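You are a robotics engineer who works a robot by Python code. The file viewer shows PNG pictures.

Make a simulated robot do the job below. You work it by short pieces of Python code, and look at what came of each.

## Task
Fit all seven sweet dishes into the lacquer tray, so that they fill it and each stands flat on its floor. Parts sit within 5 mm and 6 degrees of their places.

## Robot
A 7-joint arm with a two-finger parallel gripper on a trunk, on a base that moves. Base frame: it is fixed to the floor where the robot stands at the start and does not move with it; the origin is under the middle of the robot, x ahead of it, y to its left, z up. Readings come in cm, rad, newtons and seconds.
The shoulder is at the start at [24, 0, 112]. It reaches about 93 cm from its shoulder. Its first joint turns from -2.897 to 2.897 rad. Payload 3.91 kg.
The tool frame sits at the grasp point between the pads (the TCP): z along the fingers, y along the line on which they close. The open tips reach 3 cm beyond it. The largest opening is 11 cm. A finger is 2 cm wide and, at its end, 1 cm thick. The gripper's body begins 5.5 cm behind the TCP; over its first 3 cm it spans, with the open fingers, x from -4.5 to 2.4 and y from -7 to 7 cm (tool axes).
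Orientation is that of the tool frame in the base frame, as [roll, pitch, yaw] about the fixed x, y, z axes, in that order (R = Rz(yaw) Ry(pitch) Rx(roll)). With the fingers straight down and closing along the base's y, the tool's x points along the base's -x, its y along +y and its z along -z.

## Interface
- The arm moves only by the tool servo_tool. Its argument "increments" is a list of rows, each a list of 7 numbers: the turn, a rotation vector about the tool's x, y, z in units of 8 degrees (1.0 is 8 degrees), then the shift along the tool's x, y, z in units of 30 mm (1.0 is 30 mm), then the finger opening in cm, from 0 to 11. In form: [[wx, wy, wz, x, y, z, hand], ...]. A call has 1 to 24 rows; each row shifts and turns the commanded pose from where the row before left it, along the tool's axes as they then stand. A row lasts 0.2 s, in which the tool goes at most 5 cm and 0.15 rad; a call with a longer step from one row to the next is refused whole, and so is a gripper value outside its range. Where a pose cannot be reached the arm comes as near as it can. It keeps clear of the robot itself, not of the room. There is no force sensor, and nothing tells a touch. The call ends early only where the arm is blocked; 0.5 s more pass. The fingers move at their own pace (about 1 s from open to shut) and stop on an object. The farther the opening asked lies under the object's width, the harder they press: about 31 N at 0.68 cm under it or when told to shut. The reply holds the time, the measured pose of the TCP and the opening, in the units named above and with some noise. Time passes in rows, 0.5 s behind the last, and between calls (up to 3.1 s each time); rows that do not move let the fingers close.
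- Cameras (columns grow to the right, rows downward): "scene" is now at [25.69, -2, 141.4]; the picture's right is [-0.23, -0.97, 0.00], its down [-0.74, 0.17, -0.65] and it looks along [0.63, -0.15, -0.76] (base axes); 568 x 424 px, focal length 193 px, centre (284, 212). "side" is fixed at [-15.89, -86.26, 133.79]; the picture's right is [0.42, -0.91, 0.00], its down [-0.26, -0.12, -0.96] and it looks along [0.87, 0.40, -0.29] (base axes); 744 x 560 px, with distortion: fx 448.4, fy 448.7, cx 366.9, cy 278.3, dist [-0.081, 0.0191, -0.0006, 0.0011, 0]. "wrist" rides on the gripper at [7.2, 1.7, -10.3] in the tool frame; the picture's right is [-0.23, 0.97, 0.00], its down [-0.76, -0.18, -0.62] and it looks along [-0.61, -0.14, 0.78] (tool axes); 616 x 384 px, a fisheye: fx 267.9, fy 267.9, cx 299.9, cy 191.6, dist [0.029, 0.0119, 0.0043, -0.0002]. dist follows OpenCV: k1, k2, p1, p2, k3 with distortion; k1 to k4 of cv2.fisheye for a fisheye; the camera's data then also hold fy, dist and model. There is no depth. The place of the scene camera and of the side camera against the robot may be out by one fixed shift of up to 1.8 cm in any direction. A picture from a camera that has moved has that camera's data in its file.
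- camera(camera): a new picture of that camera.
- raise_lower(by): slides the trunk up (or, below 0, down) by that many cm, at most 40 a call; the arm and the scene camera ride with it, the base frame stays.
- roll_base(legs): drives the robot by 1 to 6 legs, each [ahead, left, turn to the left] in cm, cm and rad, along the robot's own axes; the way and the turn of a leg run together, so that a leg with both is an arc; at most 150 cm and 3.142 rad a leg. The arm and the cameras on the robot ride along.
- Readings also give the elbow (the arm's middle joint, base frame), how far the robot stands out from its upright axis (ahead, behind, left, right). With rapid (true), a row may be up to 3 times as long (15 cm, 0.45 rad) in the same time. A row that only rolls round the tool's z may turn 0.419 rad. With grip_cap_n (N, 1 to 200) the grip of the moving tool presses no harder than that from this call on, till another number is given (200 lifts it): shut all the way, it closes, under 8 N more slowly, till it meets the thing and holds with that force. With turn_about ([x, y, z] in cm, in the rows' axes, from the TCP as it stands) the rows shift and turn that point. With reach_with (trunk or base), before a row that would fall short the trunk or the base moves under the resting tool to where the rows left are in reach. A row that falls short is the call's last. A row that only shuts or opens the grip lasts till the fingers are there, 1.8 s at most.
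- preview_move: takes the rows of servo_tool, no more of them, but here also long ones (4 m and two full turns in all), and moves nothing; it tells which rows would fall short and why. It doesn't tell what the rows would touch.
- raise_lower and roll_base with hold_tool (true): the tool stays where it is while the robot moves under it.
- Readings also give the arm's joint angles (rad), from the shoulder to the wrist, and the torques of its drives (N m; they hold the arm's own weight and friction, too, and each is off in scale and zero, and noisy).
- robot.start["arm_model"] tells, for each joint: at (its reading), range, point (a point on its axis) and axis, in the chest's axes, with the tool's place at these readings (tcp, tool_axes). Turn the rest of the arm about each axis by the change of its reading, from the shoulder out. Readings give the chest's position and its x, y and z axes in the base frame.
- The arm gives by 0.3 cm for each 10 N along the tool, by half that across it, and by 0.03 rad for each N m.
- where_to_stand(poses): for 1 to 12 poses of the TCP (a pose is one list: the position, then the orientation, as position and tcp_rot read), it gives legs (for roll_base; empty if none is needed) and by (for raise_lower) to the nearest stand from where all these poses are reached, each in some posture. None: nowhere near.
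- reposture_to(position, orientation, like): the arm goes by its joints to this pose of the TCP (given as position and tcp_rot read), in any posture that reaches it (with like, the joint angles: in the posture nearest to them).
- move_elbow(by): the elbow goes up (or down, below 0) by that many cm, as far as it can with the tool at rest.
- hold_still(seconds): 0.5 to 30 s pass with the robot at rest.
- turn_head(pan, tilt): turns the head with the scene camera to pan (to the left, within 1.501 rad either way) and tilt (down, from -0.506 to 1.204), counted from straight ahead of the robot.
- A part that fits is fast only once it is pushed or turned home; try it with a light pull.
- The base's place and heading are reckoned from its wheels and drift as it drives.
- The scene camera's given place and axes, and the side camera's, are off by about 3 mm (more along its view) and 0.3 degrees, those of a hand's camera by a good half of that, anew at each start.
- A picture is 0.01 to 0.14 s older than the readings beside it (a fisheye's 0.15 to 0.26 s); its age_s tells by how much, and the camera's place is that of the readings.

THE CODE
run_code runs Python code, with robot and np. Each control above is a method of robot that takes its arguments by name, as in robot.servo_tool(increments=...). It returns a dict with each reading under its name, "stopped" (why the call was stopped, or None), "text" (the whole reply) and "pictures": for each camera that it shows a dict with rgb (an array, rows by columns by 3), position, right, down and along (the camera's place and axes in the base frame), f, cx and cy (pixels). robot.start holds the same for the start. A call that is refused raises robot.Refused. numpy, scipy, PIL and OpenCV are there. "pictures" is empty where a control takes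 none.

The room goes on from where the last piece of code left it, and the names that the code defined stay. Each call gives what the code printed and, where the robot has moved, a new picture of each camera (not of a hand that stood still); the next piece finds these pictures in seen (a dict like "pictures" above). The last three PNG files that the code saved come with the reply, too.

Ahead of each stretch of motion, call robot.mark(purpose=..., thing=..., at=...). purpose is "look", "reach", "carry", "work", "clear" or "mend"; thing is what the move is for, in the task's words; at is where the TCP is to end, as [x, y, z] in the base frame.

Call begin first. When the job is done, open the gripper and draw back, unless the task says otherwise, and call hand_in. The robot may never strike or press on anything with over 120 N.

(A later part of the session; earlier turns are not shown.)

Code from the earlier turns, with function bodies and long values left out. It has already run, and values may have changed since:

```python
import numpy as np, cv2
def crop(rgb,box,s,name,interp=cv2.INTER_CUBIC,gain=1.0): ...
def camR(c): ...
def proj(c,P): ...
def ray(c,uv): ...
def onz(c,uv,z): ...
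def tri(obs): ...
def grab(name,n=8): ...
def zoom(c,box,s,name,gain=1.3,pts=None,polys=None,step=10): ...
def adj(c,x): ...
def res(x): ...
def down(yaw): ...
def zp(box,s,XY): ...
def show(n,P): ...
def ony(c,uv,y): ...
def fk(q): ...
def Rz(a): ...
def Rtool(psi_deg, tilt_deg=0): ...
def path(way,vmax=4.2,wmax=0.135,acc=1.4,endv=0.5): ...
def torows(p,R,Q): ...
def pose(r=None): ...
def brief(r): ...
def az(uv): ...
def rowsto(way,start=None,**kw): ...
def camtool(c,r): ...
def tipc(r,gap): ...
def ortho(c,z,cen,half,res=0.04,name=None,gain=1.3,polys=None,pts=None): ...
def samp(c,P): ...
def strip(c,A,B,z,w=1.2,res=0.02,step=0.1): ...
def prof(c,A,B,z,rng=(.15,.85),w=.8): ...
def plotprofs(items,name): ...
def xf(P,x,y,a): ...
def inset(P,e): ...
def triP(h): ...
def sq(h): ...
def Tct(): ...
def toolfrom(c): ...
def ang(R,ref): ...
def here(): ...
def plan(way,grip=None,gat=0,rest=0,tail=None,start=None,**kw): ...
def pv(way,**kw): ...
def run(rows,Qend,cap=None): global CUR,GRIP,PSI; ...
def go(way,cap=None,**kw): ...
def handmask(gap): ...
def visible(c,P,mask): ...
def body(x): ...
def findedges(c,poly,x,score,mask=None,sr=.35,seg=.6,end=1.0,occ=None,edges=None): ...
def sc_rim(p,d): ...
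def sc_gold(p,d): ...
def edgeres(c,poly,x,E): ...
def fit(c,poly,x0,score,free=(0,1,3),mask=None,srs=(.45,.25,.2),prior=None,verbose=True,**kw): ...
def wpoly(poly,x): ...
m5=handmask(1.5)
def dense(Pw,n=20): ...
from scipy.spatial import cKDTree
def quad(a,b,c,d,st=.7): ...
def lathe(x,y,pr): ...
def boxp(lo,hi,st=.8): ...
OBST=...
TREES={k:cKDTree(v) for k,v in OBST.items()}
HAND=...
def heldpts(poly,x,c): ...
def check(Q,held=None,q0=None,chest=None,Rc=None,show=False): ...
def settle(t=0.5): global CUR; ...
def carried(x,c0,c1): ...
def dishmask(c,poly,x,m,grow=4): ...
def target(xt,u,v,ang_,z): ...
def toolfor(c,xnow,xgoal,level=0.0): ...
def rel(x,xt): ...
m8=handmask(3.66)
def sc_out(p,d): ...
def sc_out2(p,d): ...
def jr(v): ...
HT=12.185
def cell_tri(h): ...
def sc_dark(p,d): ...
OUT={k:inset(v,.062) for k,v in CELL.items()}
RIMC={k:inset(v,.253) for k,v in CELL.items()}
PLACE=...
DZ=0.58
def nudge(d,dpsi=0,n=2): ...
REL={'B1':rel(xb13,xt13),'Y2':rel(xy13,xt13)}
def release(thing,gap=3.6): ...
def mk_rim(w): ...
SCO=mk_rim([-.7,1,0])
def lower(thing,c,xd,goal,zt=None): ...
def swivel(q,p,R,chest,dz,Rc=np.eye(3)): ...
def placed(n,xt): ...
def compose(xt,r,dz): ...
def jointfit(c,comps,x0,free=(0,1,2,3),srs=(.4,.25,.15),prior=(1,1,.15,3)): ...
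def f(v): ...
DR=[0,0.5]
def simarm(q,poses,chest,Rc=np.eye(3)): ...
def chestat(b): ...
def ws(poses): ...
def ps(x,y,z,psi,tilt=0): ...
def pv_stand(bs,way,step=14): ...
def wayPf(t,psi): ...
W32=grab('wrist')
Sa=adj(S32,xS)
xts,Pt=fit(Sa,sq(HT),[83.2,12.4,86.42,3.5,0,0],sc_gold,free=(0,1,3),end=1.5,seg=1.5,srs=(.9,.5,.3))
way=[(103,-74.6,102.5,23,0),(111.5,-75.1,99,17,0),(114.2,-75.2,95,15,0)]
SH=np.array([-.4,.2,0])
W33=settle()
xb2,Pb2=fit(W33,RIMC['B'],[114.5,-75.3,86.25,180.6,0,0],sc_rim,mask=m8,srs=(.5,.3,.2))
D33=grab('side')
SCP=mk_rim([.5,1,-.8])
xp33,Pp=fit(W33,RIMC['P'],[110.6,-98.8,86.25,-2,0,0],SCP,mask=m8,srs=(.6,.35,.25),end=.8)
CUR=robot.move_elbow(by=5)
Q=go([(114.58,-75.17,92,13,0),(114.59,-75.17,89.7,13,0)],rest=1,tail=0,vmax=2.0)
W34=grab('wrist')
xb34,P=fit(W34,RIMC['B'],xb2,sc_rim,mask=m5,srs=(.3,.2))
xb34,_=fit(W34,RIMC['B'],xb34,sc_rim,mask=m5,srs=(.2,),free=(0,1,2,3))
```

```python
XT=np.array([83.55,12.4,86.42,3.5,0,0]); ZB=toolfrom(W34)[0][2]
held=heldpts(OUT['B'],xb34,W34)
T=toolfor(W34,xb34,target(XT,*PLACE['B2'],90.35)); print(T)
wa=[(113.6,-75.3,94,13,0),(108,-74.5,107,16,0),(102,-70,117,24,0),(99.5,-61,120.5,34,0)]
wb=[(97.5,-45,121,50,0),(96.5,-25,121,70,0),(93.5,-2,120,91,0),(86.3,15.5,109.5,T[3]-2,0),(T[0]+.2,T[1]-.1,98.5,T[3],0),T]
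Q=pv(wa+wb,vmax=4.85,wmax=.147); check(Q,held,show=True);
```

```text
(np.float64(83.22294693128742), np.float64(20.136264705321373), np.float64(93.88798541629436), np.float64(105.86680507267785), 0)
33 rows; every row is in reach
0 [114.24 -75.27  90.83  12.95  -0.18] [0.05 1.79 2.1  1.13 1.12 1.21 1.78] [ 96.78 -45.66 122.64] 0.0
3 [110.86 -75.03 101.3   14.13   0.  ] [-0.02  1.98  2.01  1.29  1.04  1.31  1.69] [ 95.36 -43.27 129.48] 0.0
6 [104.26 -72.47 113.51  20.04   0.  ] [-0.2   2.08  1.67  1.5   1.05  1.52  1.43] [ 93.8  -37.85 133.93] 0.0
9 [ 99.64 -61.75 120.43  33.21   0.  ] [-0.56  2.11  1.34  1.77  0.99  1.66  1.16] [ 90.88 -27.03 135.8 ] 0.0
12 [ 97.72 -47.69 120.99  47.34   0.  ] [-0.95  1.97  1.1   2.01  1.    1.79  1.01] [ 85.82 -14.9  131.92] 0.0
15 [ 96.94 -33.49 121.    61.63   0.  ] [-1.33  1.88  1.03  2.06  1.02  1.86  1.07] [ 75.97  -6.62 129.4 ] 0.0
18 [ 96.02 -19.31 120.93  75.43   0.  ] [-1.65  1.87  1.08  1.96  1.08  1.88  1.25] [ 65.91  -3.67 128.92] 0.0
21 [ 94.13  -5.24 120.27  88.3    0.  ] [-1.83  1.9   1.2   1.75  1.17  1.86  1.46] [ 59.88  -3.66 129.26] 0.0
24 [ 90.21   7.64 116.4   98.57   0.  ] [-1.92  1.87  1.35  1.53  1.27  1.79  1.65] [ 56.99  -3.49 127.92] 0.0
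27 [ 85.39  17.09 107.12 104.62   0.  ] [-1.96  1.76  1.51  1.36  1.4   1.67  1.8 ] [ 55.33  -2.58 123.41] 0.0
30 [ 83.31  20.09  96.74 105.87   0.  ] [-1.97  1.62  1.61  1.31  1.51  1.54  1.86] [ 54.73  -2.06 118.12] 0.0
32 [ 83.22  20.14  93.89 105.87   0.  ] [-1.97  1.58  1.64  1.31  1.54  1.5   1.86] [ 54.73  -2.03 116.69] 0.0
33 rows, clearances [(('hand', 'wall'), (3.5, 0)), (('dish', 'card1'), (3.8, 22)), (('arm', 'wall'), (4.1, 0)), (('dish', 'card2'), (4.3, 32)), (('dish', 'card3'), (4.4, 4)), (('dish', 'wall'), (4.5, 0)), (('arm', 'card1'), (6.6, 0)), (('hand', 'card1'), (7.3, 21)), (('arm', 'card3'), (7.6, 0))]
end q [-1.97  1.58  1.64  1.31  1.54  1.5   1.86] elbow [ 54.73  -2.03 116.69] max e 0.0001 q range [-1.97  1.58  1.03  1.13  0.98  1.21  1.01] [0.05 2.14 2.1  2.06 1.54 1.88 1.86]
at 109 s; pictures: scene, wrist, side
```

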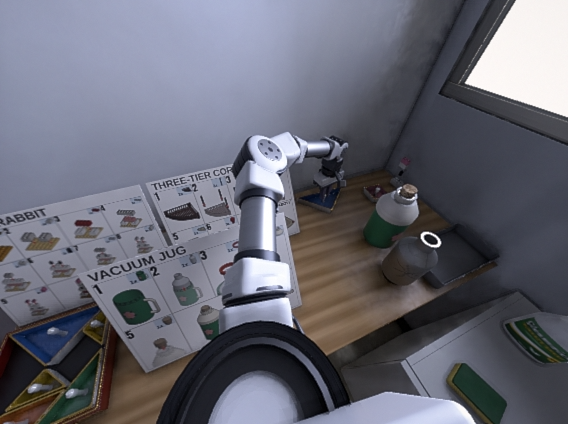

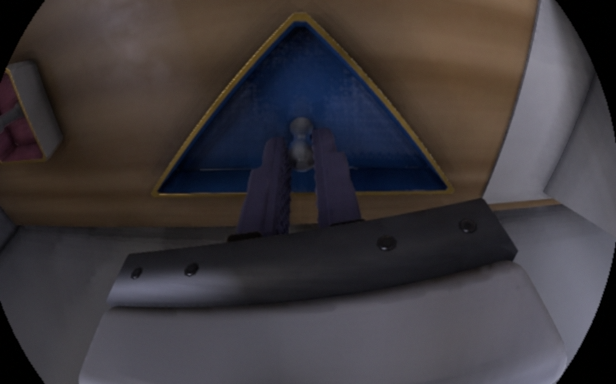

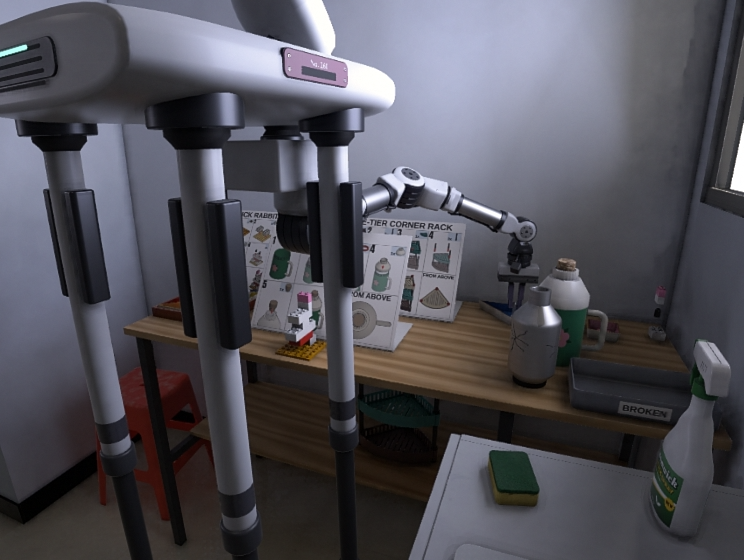

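```python
robot.mark(purpose="carry",thing="rear large blue sweet dish",at=[float(T[0]),float(T[1]),90.5])
Q=go(wa+[(98,-50,121,45,0)],vmax=4.85,wmax=.147,endv=1.5)
if CUR['finger_gap']>1.2 and not CUR['stopped']:
    rows,Q,_=plan(wb[1:],vmax=4.85,wmax=.147); check(Q,held); run(rows,Q[-1])
W35=settle()
xp=carried(xb34,W34,W35); print(xp)
xb35,Pb=fit(W35,RIMC['B'],xp,sc_rim,mask=m5,srs=(.2,.15))
m35=dishmask(W35,OUT['B'],xb35,m5,3)
xt35,Pt=fit(W35,sq(HT),XT,sc_gold,free=(0,1,3),mask=m35,end=1,srs=(.5,.3,.2))
zoom(W35,(0,0,616,300),2.5,'a.png',step=20,pts=proj(W35,np.r_[Pb,Pt]));
```

```text
{'stopped': None, 'time_s': 112.1, 'position': [98.21, -49.86, 120.86], 'tcp_rot': [-3.138, -0.001, -2.357], 'finger_gap': 1.46, 'joint angles': [-0.876, 1.965, 1.119, 1.97, 1.019, 1.791, 1.012], 'elbow': [87.47, -16.67, 131.52], 'chest position': [52.13, -36.29, 116.26], 'robot x, y, heading': [38.26, -35.1, -0.098]}
tool [ 98.23 -49.91 120.9 ] err [ 0.23  0.09 -0.1 ] [-0.17  0.02  0.03] torq [0.56, 12.72, -6.86, -4.53, 0.09, 0.09, 0.08]
22 rows, clearances [(('dish', 'card1'), (3.8, 11)), (('dish', 'card2'), (4.3, 21)), (('hand', 'card1'), (7.4, 10))]
end q [-1.97  1.59  1.64  1.32  1.54  1.51  1.85] elbow [ 54.6   -1.87 116.57] max e 0.0 q range [-1.97  1.59  1.03  1.32  1.01  1.51  1.  ] [-0.9   1.96  1.64  2.05  1.54  1.88  1.85]
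{'stopped': None, 'time_s': 117.0, 'position': [83.25, 20.29, 93.95], 'tcp_rot': [-3.14, 0.006, -1.297], 'finger_gap': 1.46, 'joint angles': [-1.97, 1.545, 1.588, 1.312, 1.593, 1.545, 1.859], 'elbow': [54.34, -2.0, 115.61], 'chest position': [52.13, -36.28, 116.26], 'robot x, y, heading': [38.27, -35.1, -0.098]}
tool [83.17 20.18 94.03] err [-0.05  0.05  0.15] [ 0.3   0.03 -0.1 ] torq [0.39, 20.64, -8.43, -0.1, 0.12, 0.02, 0.09]
settled 117.5 [83.19 20.18 94.04] [105.76  -0.27] 1.46
[ 83.04  20.24  90.51 -86.6    0.01  -0.1 ]
fit [83.028, 20.247, 90.506, -86.541, 0.015, -0.095] n 63 mad 0.008 [(0, 22, 0.008), (1, 22, 0.006), (2, 19, -0.006)]
fit [83.509, 12.398, 86.42, 3.217, 0.0, 0.0] n 17 mad 0.001 [(3, 17, -0.0)]
at 117 s; pictures: scene, wrist, side, a.png
```

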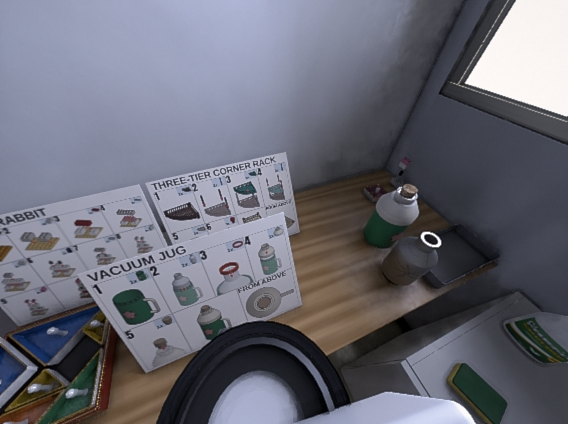

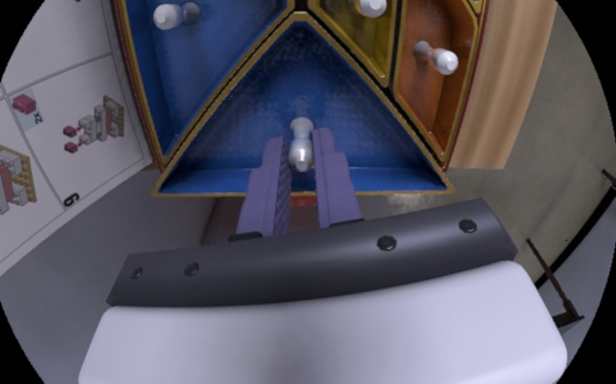

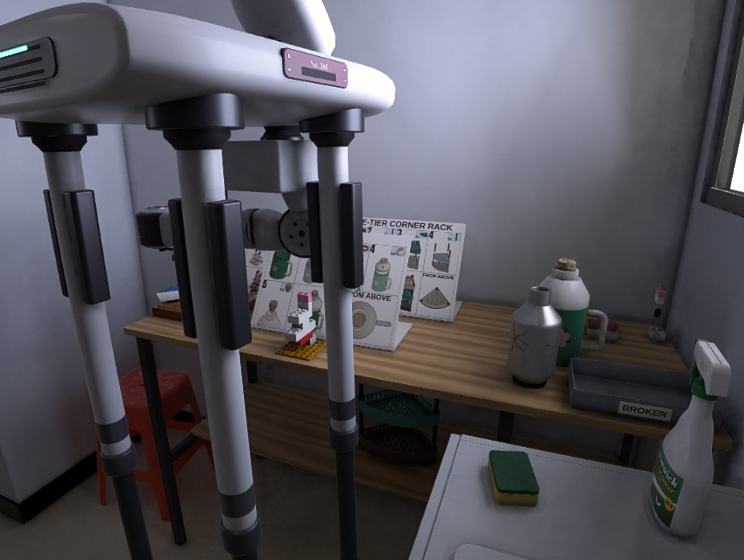

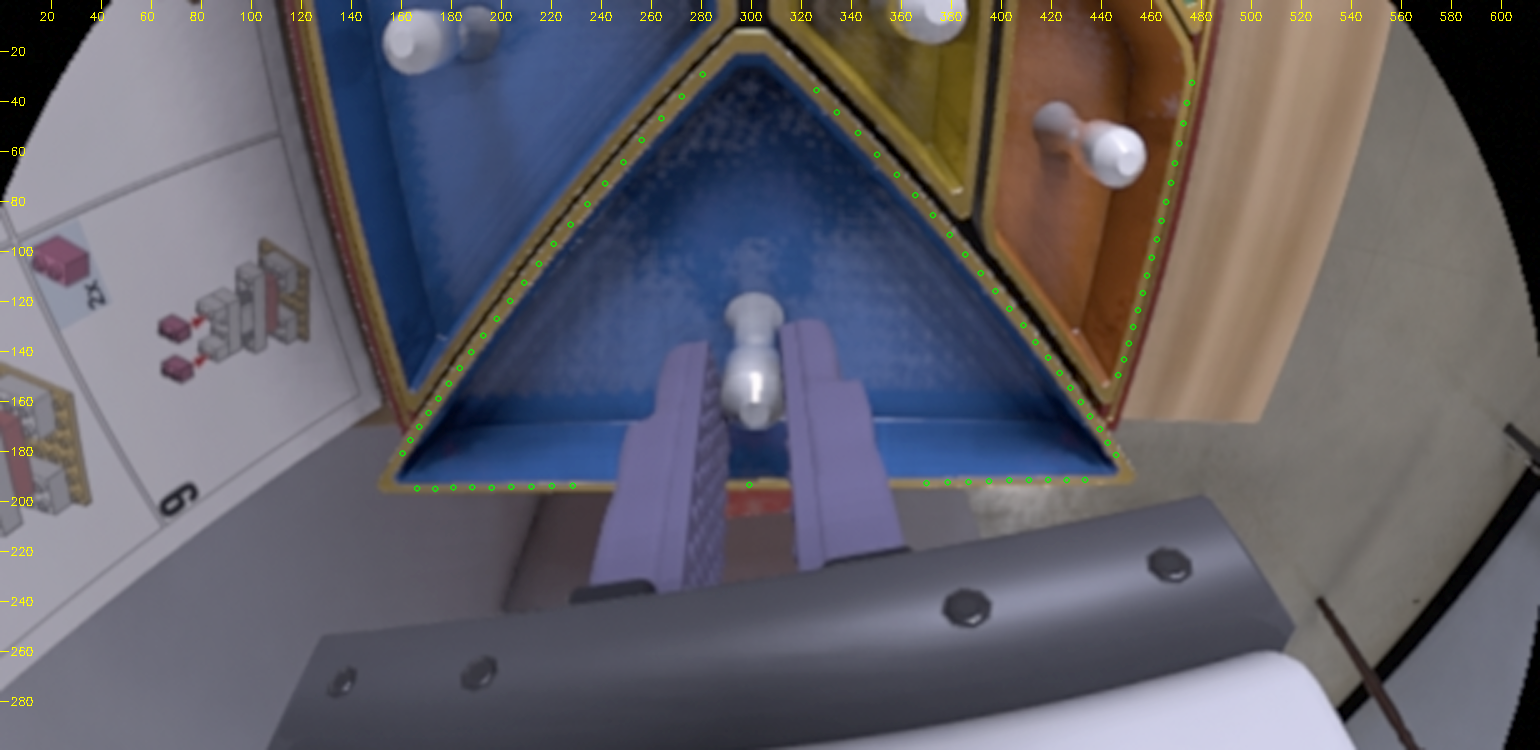

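```python
m35=dishmask(W35,OUT['B'],xb35,m5,1)
def occ_none(c,P): return False
import types
def findedges2(c,poly,x,score,mask=None,sr=.35,**kw): return findedges(c,poly,x,score,mask,sr,**kw)
# shrink the held dish's mask so that edges close beside it are still used
m35s=m5|cv2.erode(dishmask(W35,OUT['B'],xb35,np.zeros_like(m5),1),np.ones((9,9),np.uint8))
SCB=mk_rim([1,.3,-.3])
comps=[('B1',RIMC['B'],REL['B1'],DZ,SCB,m35s,{}),('O',RIMC['O'],REL['O'],.63,SCO,m35s,{}),('Y1',OUT['Y'],REL['Y1'],DZ,sc_dark,m35s,dict(edges=(1,2),seg=.4))]
xt35,PP=jointfit(W35,comps,XT,srs=(.3,.2,.12))
xb1_,_=fit(W35,RIMC['B'],compose(xt35,REL['B1'],DZ),SCB,mask=m35s,srs=(.15,.12))
xo_,_=fit(W35,RIMC['O'],compose(xt35,REL['O'],.63),SCO,mask=m35s,srs=(.15,.12))
xy_,_=fit(W35,OUT['Y'],compose(xt35,REL['Y1'],DZ),sc_dark,mask=m35s,srs=(.15,.12),edges=(1,2),seg=.4)
print('B1',rel(xb1_,xt35),REL['B1'],'\nO',rel(xo_,xt35),REL['O'],'\nY1',rel(xy_,xt35),REL['Y1'],'\nB2',rel(xb35,xt35),PLACE['B2'])
goal=target(xt35,*PLACE['B2'],xt35[2]+DZ)
ortho(W35,goal[2],(83.5,17),13,0.024,'a.png',gain=1.5,polys=[wpoly(OUT['B'],goal),wpoly(OUT['O'],xo_),wpoly(OUT['Y'],xy_),wpoly(OUT['B'],xb1_)],pts=PP);
```

```text
joint [83.341, 12.385, 86.461, 3.343, 0.0, 0.0]
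   B1 [(0, 22, -0.0), (2, 18, -0.02)]
   O [(0, 14, 0.04), (2, 7, 0.02), (3, 9, 0.04)]
   Y1 [(1, 15, -0.0), (2, 12, -0.04)]
fit [91.183, 12.822, 87.041, 183.343, 0.0, 0.0] n 40 mad 0.001 [(0, 22, 0.001), (2, 18, -0.0)]
fit [74.39, 14.817, 87.091, 3.682, 0.0, 0.0] n 30 mad 0.019 [(0, 14, 0.001), (2, 7, 0.021), (3, 9, -0.011)]
fit [79.58, 12.077, 87.041, 3.379, 0.0, 0.0] n 27 mad 0.001 [(1, 15, -0.001), (2, 12, -0.0)]
B1 [  7.85  -0.02   0.58 180.  ] [  7.86  -0.     0.59 180.  ] 
O [-8.79  2.95  0.63  0.34] [-8.78  2.88  0.71 -0.01] 
Y1 [-3.77 -0.09  0.58  0.04] [-3.81 -0.04  0.58  0.1 ] 
B2 [  0.15   7.87   4.05 -89.88] (0, 7.799999999999999, -90)
at 117 s; pictures: a.png
```

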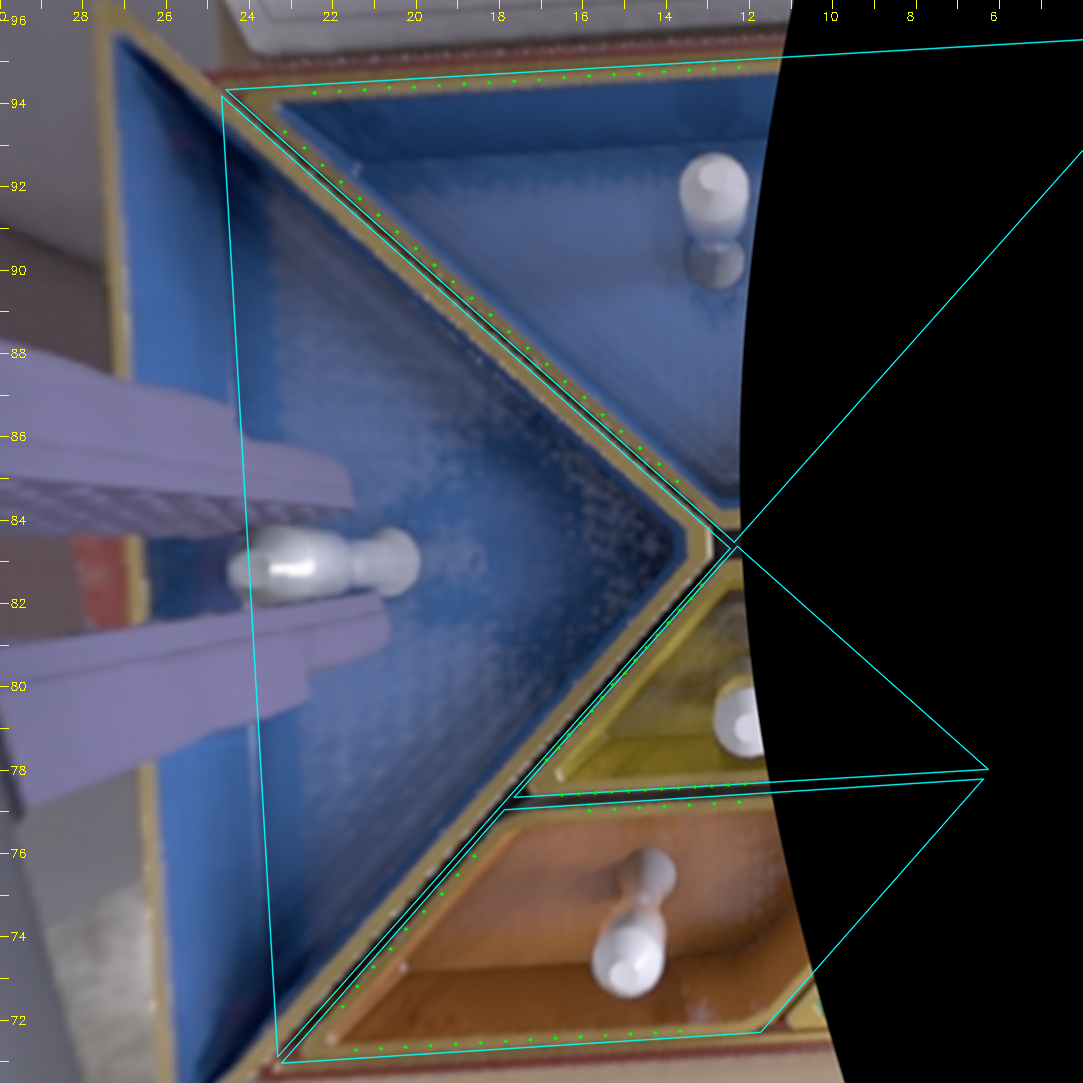

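```python
goal=target(xt35,0.04,7.82,-90,87.04)
print('goal',goal,'tool',toolfor(W35,xb35,goal))
W36=lower("rear large blue sweet dish",W35,xb35,goal,90.52)
print(here(), CUR.get('opening') if isinstance(CUR,dict) else None)
print(CUR['text'])
from PIL import Image
Image.fromarray(W36['rgb']).resize((1232,768),Image.LANCZOS).save('w36.png')
```

```text
goal [ 82.92  20.19  87.04 -86.66   0.     0.  ] tool (np.float64(83.08385036259698), np.float64(20.146660736445323), np.float64(90.57394264901714), np.float64(105.64459706400743), 0)
T [ 83.08  20.15  90.52 105.64   0.  ]
{'stopped': None, 'time_s': 118.7, 'position': [83.16, 20.24, 90.44], 'tcp_rot': [3.138, -0.003, -1.296], 'finger_gap': 1.46, 'joint angles': [-1.963, 1.501, 1.623, 1.292, 1.62, 1.504, 1.869], 'elbow': [55.12, -1.99, 113.7], 'chest position': [52.12, -36.29, 116.26], 'robot x, y, heading': [38.27, -35.1, -0.098]}
tool [83.26 20.31 90.52] err [0.18 0.17 0.  ] [-0.21  0.17  0.01] torq [-0.12, 20.94, -8.01, 0.37, 0.27, -0.02, 0.02]
settled 119.2 [83.26 20.31 90.52] [105.66   0.17] 1.46
(array([83.26, 20.31, 90.52]), array([[ 0.27, -0.96, -0.  ],
       [-0.96, -0.27, -0.  ],
       [ 0.  ,  0.  , -1.  ]])) None
time_s: 119.2
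position: [83.16, 20.24, 90.44]
tcp_rot: [3.138, -0.003, -1.296]
finger_gap: 1.46
joint angles: [-1.963, 1.503, 1.623, 1.292, 1.62, 1.504, 1.869]
joint torques: [-0.02, 20.65, -8.34, 0.01, 0.13, 0.08, 0.05]
elbow: [55.12, -1.99, 113.7]
trunk travel left (down, up): [-67.9, 0.3]
robot x, y, heading: [38.27, -35.1, -0.098]
stands out: [45.6, 34.0, 64.6, 34.0]
chest position: [52.13, -36.28, 116.25]
chest axes: [[0.9953, -0.0966, -0.0001], [0.0966, 0.9953, -0.0001], [0.0001, 0.0001, 1.0]]
head pan, tilt: [-0.227, 0.862]
at 119 s; pictures: scene, wrist, side, w36.png
```

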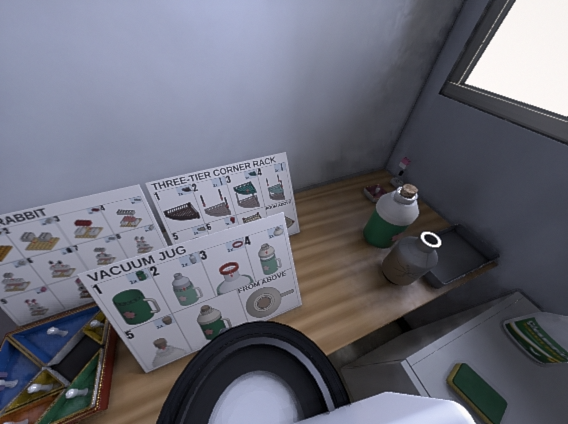

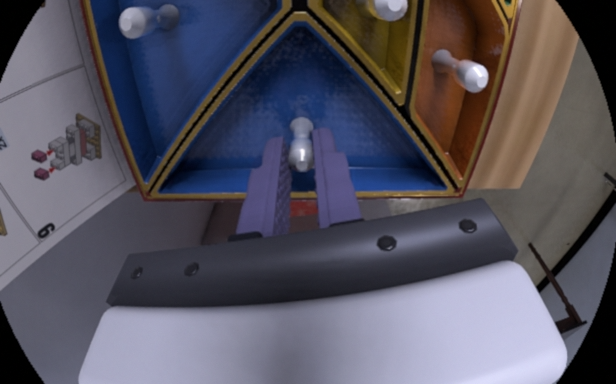

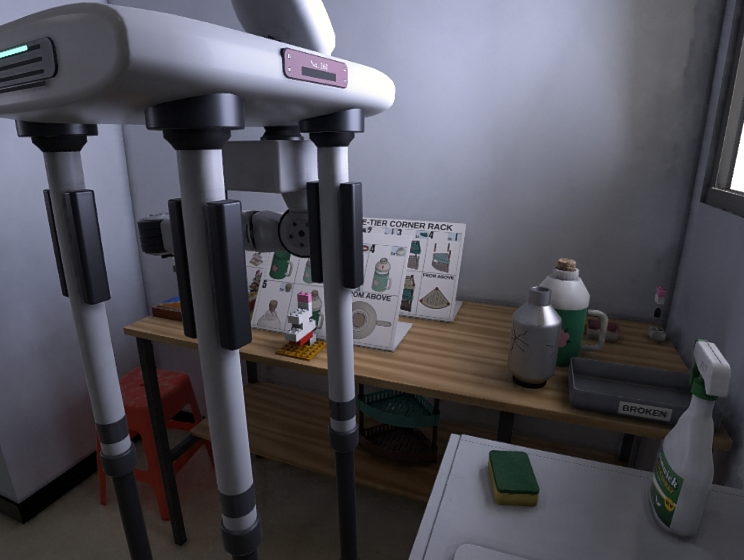

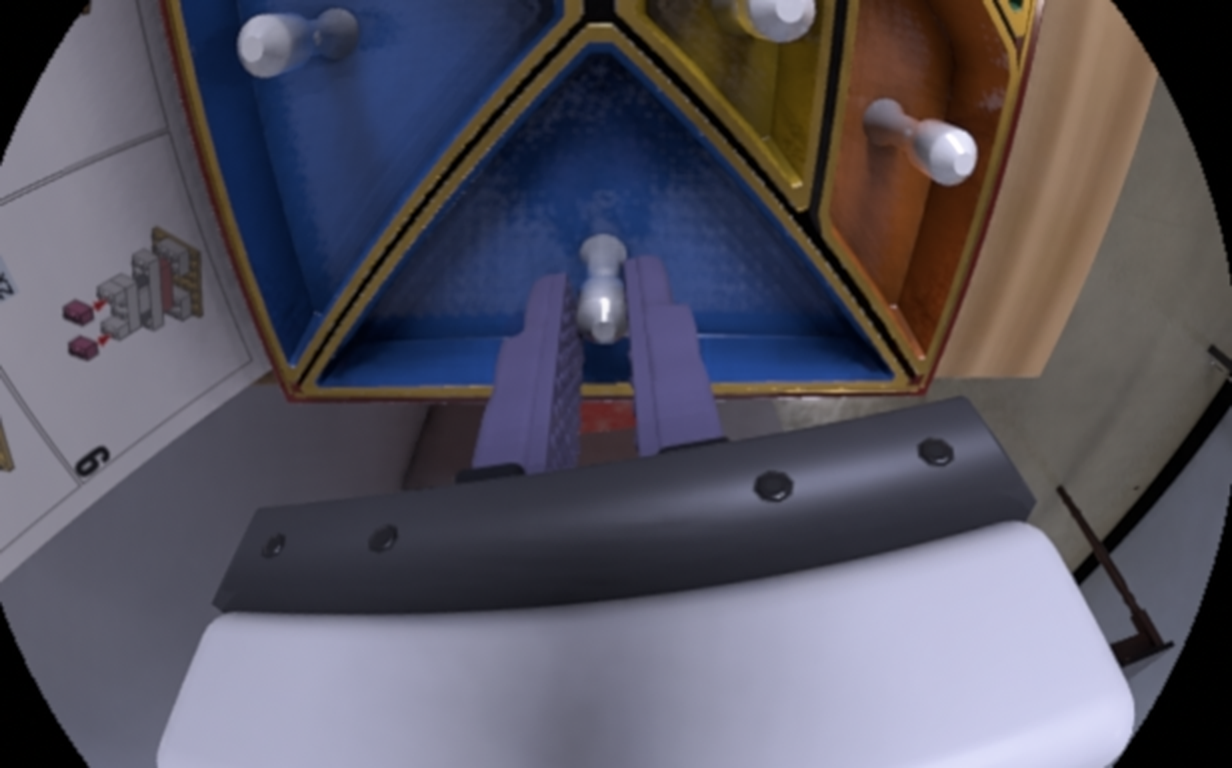

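```python
import inspect
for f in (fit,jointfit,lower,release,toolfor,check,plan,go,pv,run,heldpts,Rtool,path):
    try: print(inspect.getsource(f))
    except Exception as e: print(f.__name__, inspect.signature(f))
print([ (c[0],c[2],c[3],c[6]) for c in comps]); print(REL); print(xb35,xt35)
```

```text
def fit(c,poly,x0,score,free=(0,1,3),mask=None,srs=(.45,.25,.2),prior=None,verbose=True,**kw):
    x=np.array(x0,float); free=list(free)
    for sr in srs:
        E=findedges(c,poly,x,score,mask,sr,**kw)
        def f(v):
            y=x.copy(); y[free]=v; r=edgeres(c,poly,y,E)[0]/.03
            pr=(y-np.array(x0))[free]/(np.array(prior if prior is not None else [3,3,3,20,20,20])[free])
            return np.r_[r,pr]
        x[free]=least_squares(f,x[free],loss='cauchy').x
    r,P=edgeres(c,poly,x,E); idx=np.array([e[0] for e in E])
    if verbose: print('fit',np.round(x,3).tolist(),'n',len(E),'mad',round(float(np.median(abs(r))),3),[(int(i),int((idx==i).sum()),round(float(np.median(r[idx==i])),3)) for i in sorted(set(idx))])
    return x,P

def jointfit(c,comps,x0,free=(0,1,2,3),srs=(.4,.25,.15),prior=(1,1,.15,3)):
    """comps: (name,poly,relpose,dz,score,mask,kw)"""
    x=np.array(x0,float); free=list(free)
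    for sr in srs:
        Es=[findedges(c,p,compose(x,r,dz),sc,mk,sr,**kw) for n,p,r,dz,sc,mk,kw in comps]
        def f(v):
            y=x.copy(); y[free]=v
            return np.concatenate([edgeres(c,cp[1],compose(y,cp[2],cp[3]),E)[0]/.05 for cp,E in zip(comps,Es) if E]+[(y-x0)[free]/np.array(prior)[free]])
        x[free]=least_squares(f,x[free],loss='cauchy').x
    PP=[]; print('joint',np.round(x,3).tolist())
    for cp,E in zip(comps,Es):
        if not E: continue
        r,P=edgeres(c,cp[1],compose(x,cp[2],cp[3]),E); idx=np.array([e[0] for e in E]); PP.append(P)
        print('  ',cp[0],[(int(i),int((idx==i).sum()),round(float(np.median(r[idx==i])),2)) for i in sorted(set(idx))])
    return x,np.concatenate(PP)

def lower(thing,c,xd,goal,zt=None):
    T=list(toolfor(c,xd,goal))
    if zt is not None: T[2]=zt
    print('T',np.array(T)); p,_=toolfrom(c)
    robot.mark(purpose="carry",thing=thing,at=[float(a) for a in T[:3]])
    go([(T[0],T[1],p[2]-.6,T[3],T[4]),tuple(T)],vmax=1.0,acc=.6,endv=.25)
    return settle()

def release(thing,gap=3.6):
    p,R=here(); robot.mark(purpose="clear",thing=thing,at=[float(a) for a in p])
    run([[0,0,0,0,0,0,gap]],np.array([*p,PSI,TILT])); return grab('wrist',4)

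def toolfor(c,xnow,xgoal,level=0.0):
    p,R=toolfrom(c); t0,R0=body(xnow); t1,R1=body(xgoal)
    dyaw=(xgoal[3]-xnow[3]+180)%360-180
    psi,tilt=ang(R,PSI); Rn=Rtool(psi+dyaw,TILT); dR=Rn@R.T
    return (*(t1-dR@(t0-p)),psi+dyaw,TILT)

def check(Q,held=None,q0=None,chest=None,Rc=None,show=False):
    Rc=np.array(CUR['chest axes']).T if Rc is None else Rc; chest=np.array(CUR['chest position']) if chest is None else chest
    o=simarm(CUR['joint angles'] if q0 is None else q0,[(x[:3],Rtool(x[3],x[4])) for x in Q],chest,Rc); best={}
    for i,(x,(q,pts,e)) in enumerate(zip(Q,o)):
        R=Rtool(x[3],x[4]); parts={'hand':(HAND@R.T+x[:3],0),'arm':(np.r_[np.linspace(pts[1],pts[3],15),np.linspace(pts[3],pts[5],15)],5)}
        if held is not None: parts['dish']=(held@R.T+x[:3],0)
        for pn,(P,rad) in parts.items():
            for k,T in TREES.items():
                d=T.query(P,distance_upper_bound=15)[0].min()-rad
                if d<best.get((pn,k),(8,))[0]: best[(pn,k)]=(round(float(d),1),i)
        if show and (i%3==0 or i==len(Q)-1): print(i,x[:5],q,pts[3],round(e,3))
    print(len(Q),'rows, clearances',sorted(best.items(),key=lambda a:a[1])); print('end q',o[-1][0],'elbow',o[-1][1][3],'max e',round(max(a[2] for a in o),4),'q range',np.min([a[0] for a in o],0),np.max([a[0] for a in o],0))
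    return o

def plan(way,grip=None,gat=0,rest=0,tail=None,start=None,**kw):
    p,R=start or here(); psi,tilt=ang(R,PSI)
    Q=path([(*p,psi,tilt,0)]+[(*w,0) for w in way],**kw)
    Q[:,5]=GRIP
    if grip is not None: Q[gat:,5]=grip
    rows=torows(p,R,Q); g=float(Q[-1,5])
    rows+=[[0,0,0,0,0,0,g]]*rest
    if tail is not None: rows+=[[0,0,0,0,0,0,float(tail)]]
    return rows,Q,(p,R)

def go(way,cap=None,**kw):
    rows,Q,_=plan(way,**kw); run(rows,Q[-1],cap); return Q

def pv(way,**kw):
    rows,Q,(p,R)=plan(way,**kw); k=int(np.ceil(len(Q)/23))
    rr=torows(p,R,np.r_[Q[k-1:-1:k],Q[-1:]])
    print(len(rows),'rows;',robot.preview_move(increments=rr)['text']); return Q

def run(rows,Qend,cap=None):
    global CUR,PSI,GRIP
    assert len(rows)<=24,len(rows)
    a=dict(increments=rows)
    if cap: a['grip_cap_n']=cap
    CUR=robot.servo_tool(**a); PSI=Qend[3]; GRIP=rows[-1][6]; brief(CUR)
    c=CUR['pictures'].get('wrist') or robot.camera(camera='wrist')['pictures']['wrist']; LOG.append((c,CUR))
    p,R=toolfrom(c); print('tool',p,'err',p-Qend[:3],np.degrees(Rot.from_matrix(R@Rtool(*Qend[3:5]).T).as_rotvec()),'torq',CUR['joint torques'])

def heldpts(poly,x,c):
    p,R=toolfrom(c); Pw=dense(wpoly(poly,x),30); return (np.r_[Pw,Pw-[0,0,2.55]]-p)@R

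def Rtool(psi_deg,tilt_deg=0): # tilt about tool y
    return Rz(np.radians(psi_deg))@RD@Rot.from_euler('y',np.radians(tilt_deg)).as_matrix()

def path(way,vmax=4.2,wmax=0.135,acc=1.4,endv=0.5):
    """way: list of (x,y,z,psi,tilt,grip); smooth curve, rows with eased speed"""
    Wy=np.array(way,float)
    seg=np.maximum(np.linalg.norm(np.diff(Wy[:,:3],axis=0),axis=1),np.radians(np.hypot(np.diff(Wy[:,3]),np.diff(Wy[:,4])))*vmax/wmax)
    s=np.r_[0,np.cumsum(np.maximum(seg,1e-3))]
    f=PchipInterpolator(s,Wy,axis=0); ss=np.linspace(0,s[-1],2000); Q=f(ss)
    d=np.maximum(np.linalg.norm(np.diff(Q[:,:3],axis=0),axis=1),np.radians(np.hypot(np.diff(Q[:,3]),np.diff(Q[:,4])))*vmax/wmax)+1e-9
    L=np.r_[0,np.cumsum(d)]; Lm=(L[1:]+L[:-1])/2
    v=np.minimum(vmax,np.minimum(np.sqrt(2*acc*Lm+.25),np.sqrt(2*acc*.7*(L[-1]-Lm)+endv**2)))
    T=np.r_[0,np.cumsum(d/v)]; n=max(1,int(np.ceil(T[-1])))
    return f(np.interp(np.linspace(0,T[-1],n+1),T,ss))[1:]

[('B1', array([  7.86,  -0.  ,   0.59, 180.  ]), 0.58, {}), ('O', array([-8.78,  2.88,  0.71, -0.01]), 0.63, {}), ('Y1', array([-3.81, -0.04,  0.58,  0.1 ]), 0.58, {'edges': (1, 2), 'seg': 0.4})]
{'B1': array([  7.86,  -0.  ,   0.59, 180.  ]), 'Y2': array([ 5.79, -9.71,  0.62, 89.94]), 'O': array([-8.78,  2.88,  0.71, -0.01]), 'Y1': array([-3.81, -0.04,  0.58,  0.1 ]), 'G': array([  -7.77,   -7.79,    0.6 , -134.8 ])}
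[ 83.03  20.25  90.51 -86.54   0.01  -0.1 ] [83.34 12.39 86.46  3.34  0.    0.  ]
at 119 s; pictures: none, as the robot has not moved
```

```python
xb36c=carried(xb35,W35,W36); print('carried',xb36c)
xb36,Pb=fit(W36,RIMC['B'],xb36c,SCB,free=(0,1,2,3,4,5),mask=m5,srs=(.2,.15,.12))
xt36,Pt=jointfit(W36,[(n,p,r,dz,sc,m5&dishmask(W36,OUT['B'],xb36,m5,0.05),kw) for n,p,r,dz,sc,mk,kw in comps],xt35,srs=(.2,.15,.12))
print(rel(xb36,xt36))
ortho(W36,87.04,(83.3,16),15,40,'o36.png',polys=[wpoly(RIMC['B'],xb36),wpoly(sq(HT),xt36)],pts=Pt)
```

```text
carried [ 83.1   20.35  86.99 -86.64  -0.49   0.06]
fit [83.093, 20.349, 86.942, -86.743, 0.605, -0.093] n 63 mad 0.003 [(0, 22, 0.001), (1, 22, -0.002), (2, 19, 0.004)]
Traceback (most recent call last):
  File "code75", line 3, in <module>
    xt36,Pt=jointfit(W36,[(n,p,r,dz,sc,m5&dishmask(W36,OUT['B'],xb36,m5,0.05),kw) for n,p,r,dz,sc,mk,kw in comps],xt35,srs=(.2,.15,.12))
                                          ~~~~~~~~^^^^^^^^^^^^^^^^^^^^^^^^^^^
  File "code25", line 9, in dishmask
    return m|cv2.dilate(mm,np.ones((grow,grow),np.uint8))
                           ~~~~~~~^^^^^^^^^^^^^^^^^^^^^^
TypeError: 'float' object cannot be interpreted as an integer
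at 119 s; pictures: none, as the robot has not moved
```

```python
mm=dishmask(W36,OUT['B'],xb36,m5,1)
xt36,Pt=jointfit(W36,[(n,p,r,dz,sc,mm,kw) for n,p,r,dz,sc,mk,kw in comps],xt35,srs=(.2,.15,.12))
print(rel(xb36,xt36))
ortho(W36,87.04,(83.3,16),15,.03,'o36.png',polys=[wpoly(RIMC['B'],xb36),wpoly(sq(HT),xt36)],pts=Pt)
```

```text
joint [83.47, 12.577, 86.424, 3.54, 0.0, 0.0]
   B1 [(2, 19, 0.0)]
   O [(0, 14, 0.02), (2, 7, 0.02), (3, 7, 0.01)]
   Y1 [(2, 12, -0.04)]
[  0.1    7.78   0.52 -90.28]
at 119 s; pictures: o36.png
```

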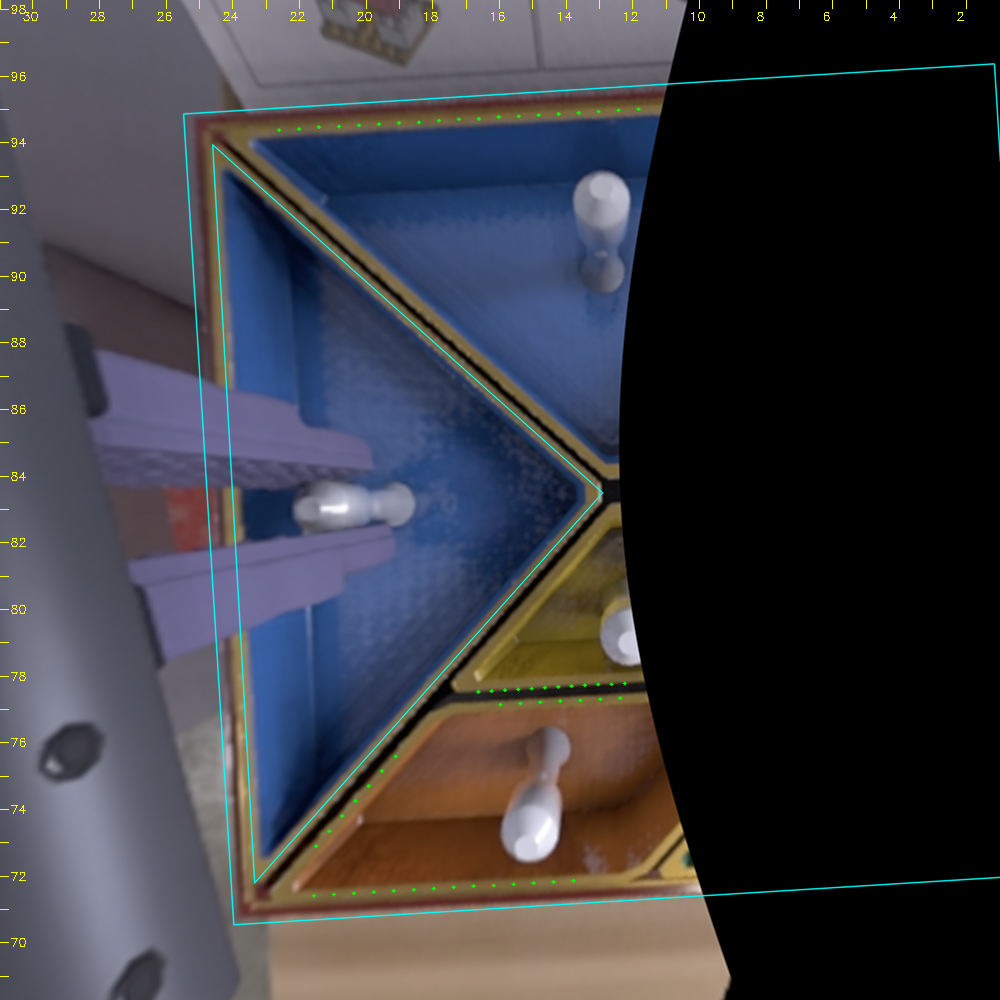

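```python
W37=release("rear large blue sweet dish")
print({k:(np.round(v.min(0),1).tolist(),np.round(v.max(0),1).tolist()) for k,v in OBST.items()})
print(HAND.min(0),HAND.max(0),len(HAND)); print(xp33, RIMC['P'], OUT['P'])
```

```text
{'stopped': None, 'time_s': 120.0, 'position': [83.16, 20.24, 90.45], 'tcp_rot': [3.138, -0.003, -1.296], 'finger_gap': 3.54, 'joint angles': [-1.963, 1.501, 1.623, 1.292, 1.62, 1.504, 1.869], 'elbow': [55.12, -1.99, 113.7], 'chest position': [52.12, -36.29, 116.26], 'robot x, y, heading': [38.27, -35.1, -0.098]}
tool [83.26 20.32 90.53] err [-0.    0.01  0.01] [-0.21  0.17  0.02] torq [0.09, 19.9, -7.48, 0.11, 0.16, 0.04, 0.05]
{'card1': ([76.1, -50.5, 83.7], [93.1, -7.8, 110.1]), 'card2': ([97.4, -16.2, 83.7], [114.7, 26.5, 110.2]), 'card3': ([100.4, -59.2, 83.7], [117.7, -16.7, 110.2]), 'rabbit': ([64.5, -31.5, 83.7], [78.0, -26.5, 98.0]), 'flask': ([72.5, -88.6, 83.7], [83.7, -77.4, 104.7]), 'jug': ([86.6, -98.5, 83.7], [99.2, -81.3, 107.1]), 'wall': ([60.0, -120.0, 83.0], [126.7, 40.0, 150.0]), 'bricks': ([112.0, -116.0, 83.7], [118.0, -110.0, 104.0])}
[ -4.5  -7.2 -25. ] [11.   7.2  3. ] 2366
[110.73 -99.12  86.25  -0.99   0.     0.  ] [[-3.88 -3.88]
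 [ 3.88 -3.88]
 [ 3.88  3.88]
 [-3.88  3.88]] [[-4.07 -4.07]
 [ 4.07 -4.07]
 [ 4.07  4.07]
 [-4.07  4.07]]
at 120 s; pictures: scene, wrist, side
```

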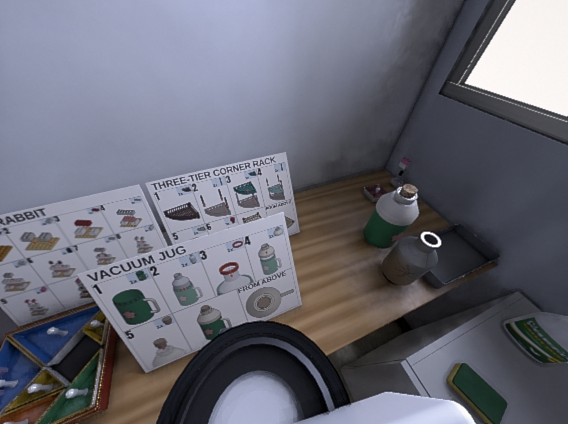

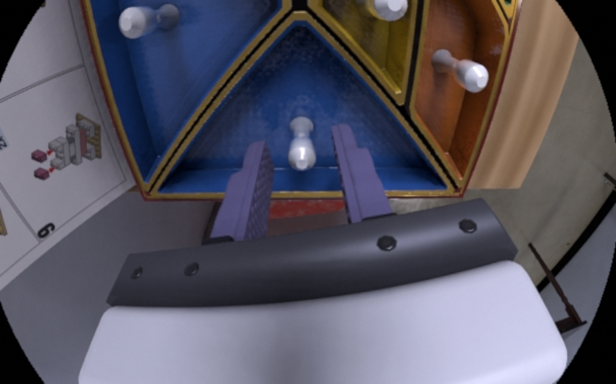

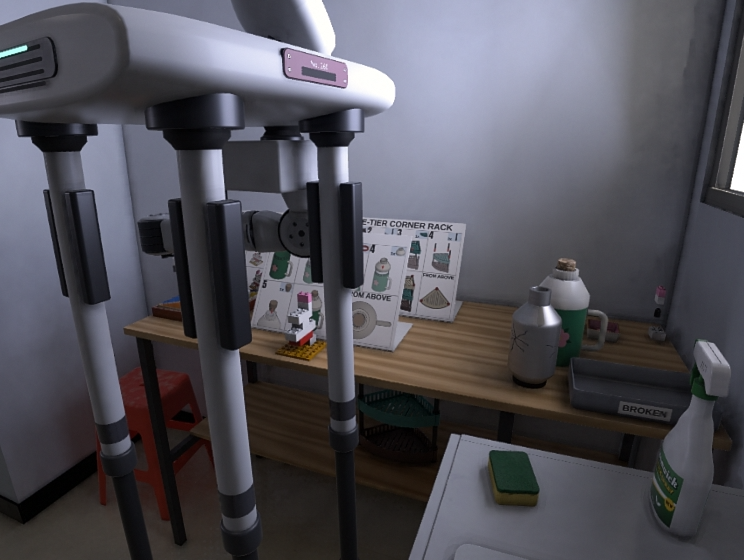

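```python
TILT=25
KP=np.array([110.7,-98.85,87.65]); Rp=Rtool(129,25); TP=KP-2.1*Rp[:,2]; print('grasp tcp',TP,Rp[:,2])
wayA=[(83.1,20.2,95,106,0),(86,13,108,109,2),(93,-6,117,113,8),(97,-30,118,118,14),(101,-55,118,123,20),(106,-74,115,127,24)]
wayB=[(109,-86,108,129,25),(110.1,-94.5,100,129,25),(TP[0],TP[1],94.5,129,25)]
Q=pv(wayA+wayB,vmax=4.8,wmax=.145)
o=check(Q,show=True)
print(CUR['joint angles'],DR)
zoom(W33,(200,0,616,260),3,'w33.png') if 'W33' in globals() else None
```

```text
grasp tcp [110.14 -98.16  89.55] [ 0.27 -0.33 -0.91]
34 rows; every row is in reach
0 [ 83.18  20.31  91.71 105.73   0.09] [-1.97  1.52  1.61  1.31  1.61  1.52  1.86] [ 54.71  -1.9  114.23] 0.0
3 [ 84.12  17.63 102.25 107.34   0.68] [-1.99  1.65  1.5   1.4   1.49  1.66  1.76] [ 54.08  -2.12 119.44] 0.0
6 [ 88.04   8.07 111.77 110.25   3.55] [-1.98  1.77  1.36  1.59  1.3   1.77  1.46] [ 54.45  -2.8  124.23] 0.0
9 [ 92.56  -4.31 116.79 112.65   7.51] [-1.93  1.88  1.26  1.79  1.08  1.73  1.11] [ 56.55  -3.52 128.08] 0.0
12 [ 95.23 -18.19 117.75 115.56  11.15] [-1.83  1.93  1.18  2.02  0.95  1.6   0.72] [ 59.88  -3.89 130.05] 0.0
15 [ 97.35 -32.22 118.   118.45  14.54] [-1.61  1.99  1.13  2.15  0.9   1.43  0.32] [ 67.08  -5.24 132.33] 0.0
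18 [ 99.45 -46.25 118.   121.24  17.97] [-1.26  2.07  1.17  2.15  0.97  1.28 -0.08] [ 77.38 -10.07 134.56] 0.0
21 [102.19 -60.15 117.72 124.09  21.21] [-0.82  2.09  1.3   2.01  1.14  1.23 -0.41] [ 87.53 -19.45 134.8 ] 0.0
24 [105.89 -73.58 115.11 126.92  23.95] [-0.38  2.    1.47  1.74  1.36  1.24 -0.59] [ 94.34 -31.42 131.54] 0.0
27 [108.92 -85.55 108.34 128.99  25.  ] [-0.02  1.86  1.63  1.4   1.53  1.2  -0.62] [ 96.32 -43.36 126.16] 0.0
30 [110.11 -95.03  99.33 129.    25.  ] [ 0.28  1.69  1.73  1.01  1.6   1.11 -0.54] [ 94.05 -53.77 119.92] 0.0
33 [110.14 -98.16  94.5  129.    25.  ] [ 0.41  1.6   1.76  0.81  1.62  1.06 -0.47] [ 91.84 -57.8  116.64] 0.0
34 rows, clearances [(('hand', 'card1'), (3.9, 9)), (('arm', 'card1'), (4.8, 31)), (('arm', 'jug'), (5.2, 33)), (('hand', 'jug'), (5.3, 28)), (('hand', 'bricks'), (5.5, 33))]
end q [ 0.41  1.6   1.76  0.81  1.62  1.06 -0.47] elbow [ 91.84 -57.8  116.64] max e 0.0 q range [-1.99  1.52  1.13  0.81  0.9   1.06 -0.63] [0.41 2.09 1.76 2.17 1.62 1.77 1.86]
[-1.963, 1.501, 1.623, 1.292, 1.62, 1.504, 1.869] [0.6, 0.3]
at 120 s; pictures: scene, wrist, side, w33.png
```

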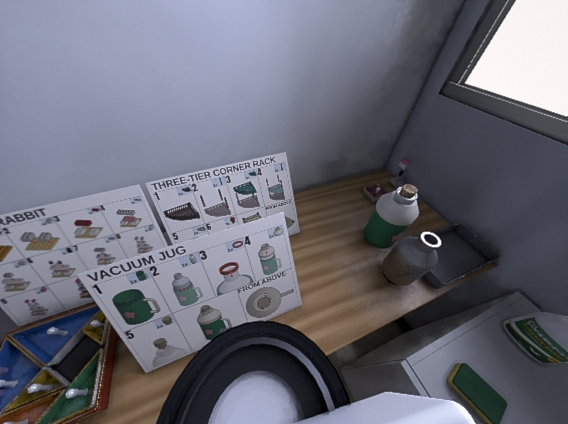

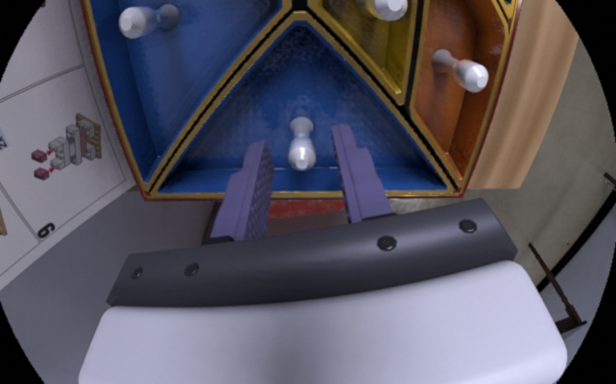

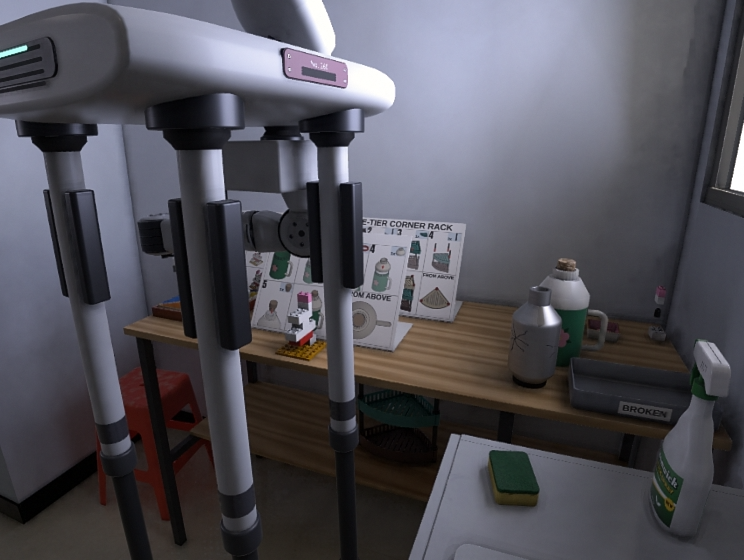

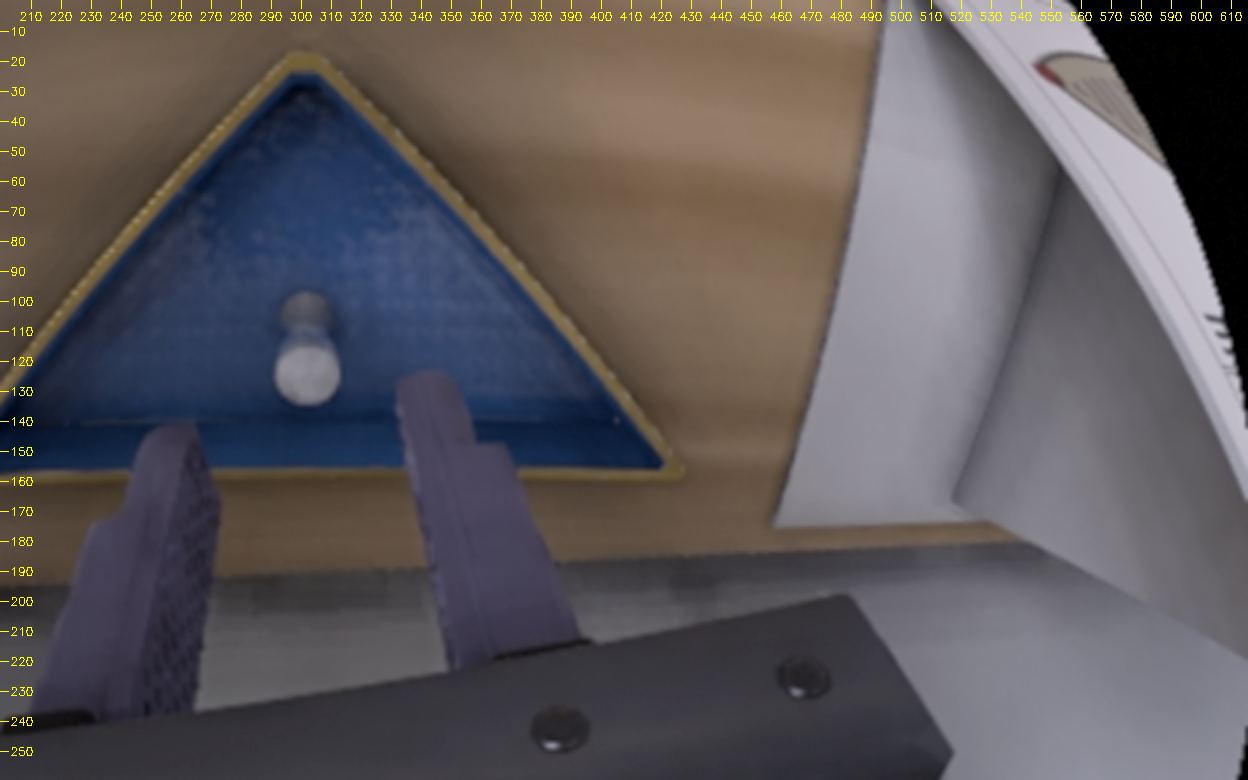

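```python
wayA=[(83.1,20.2,95,106,0),(86,13,109,109,2),(93,-6,118,113,8),(97,-30,118.5,118,14),(101,-55,118.5,123,20),(104.3,-68,117,126,23)]
Q=pv(wayA,vmax=4.85,wmax=.145,acc=1.6,endv=1.0); o=check(Q)
if len(Q)<=24:
    robot.mark(purpose="reach",thing="pink square sweet dish",at=[float(a) for a in TP])
    go(wayA,vmax=4.85,wmax=.145,acc=1.6,endv=1.0)
```

```text
25 rows; every row is in reach
25 rows, clearances [(('hand', 'card1'), (4.9, 9))]
end q [-0.55  2.01  1.36  1.86  1.3   1.28 -0.55] elbow [ 92.68 -26.22 132.07] max e 0.0 q range [-1.99  1.52  1.13  1.31  0.89  1.24 -0.55] [-0.55  2.1   1.61  2.16  1.61  1.78  1.86]
at 120 s; pictures: scene, wrist, side
```

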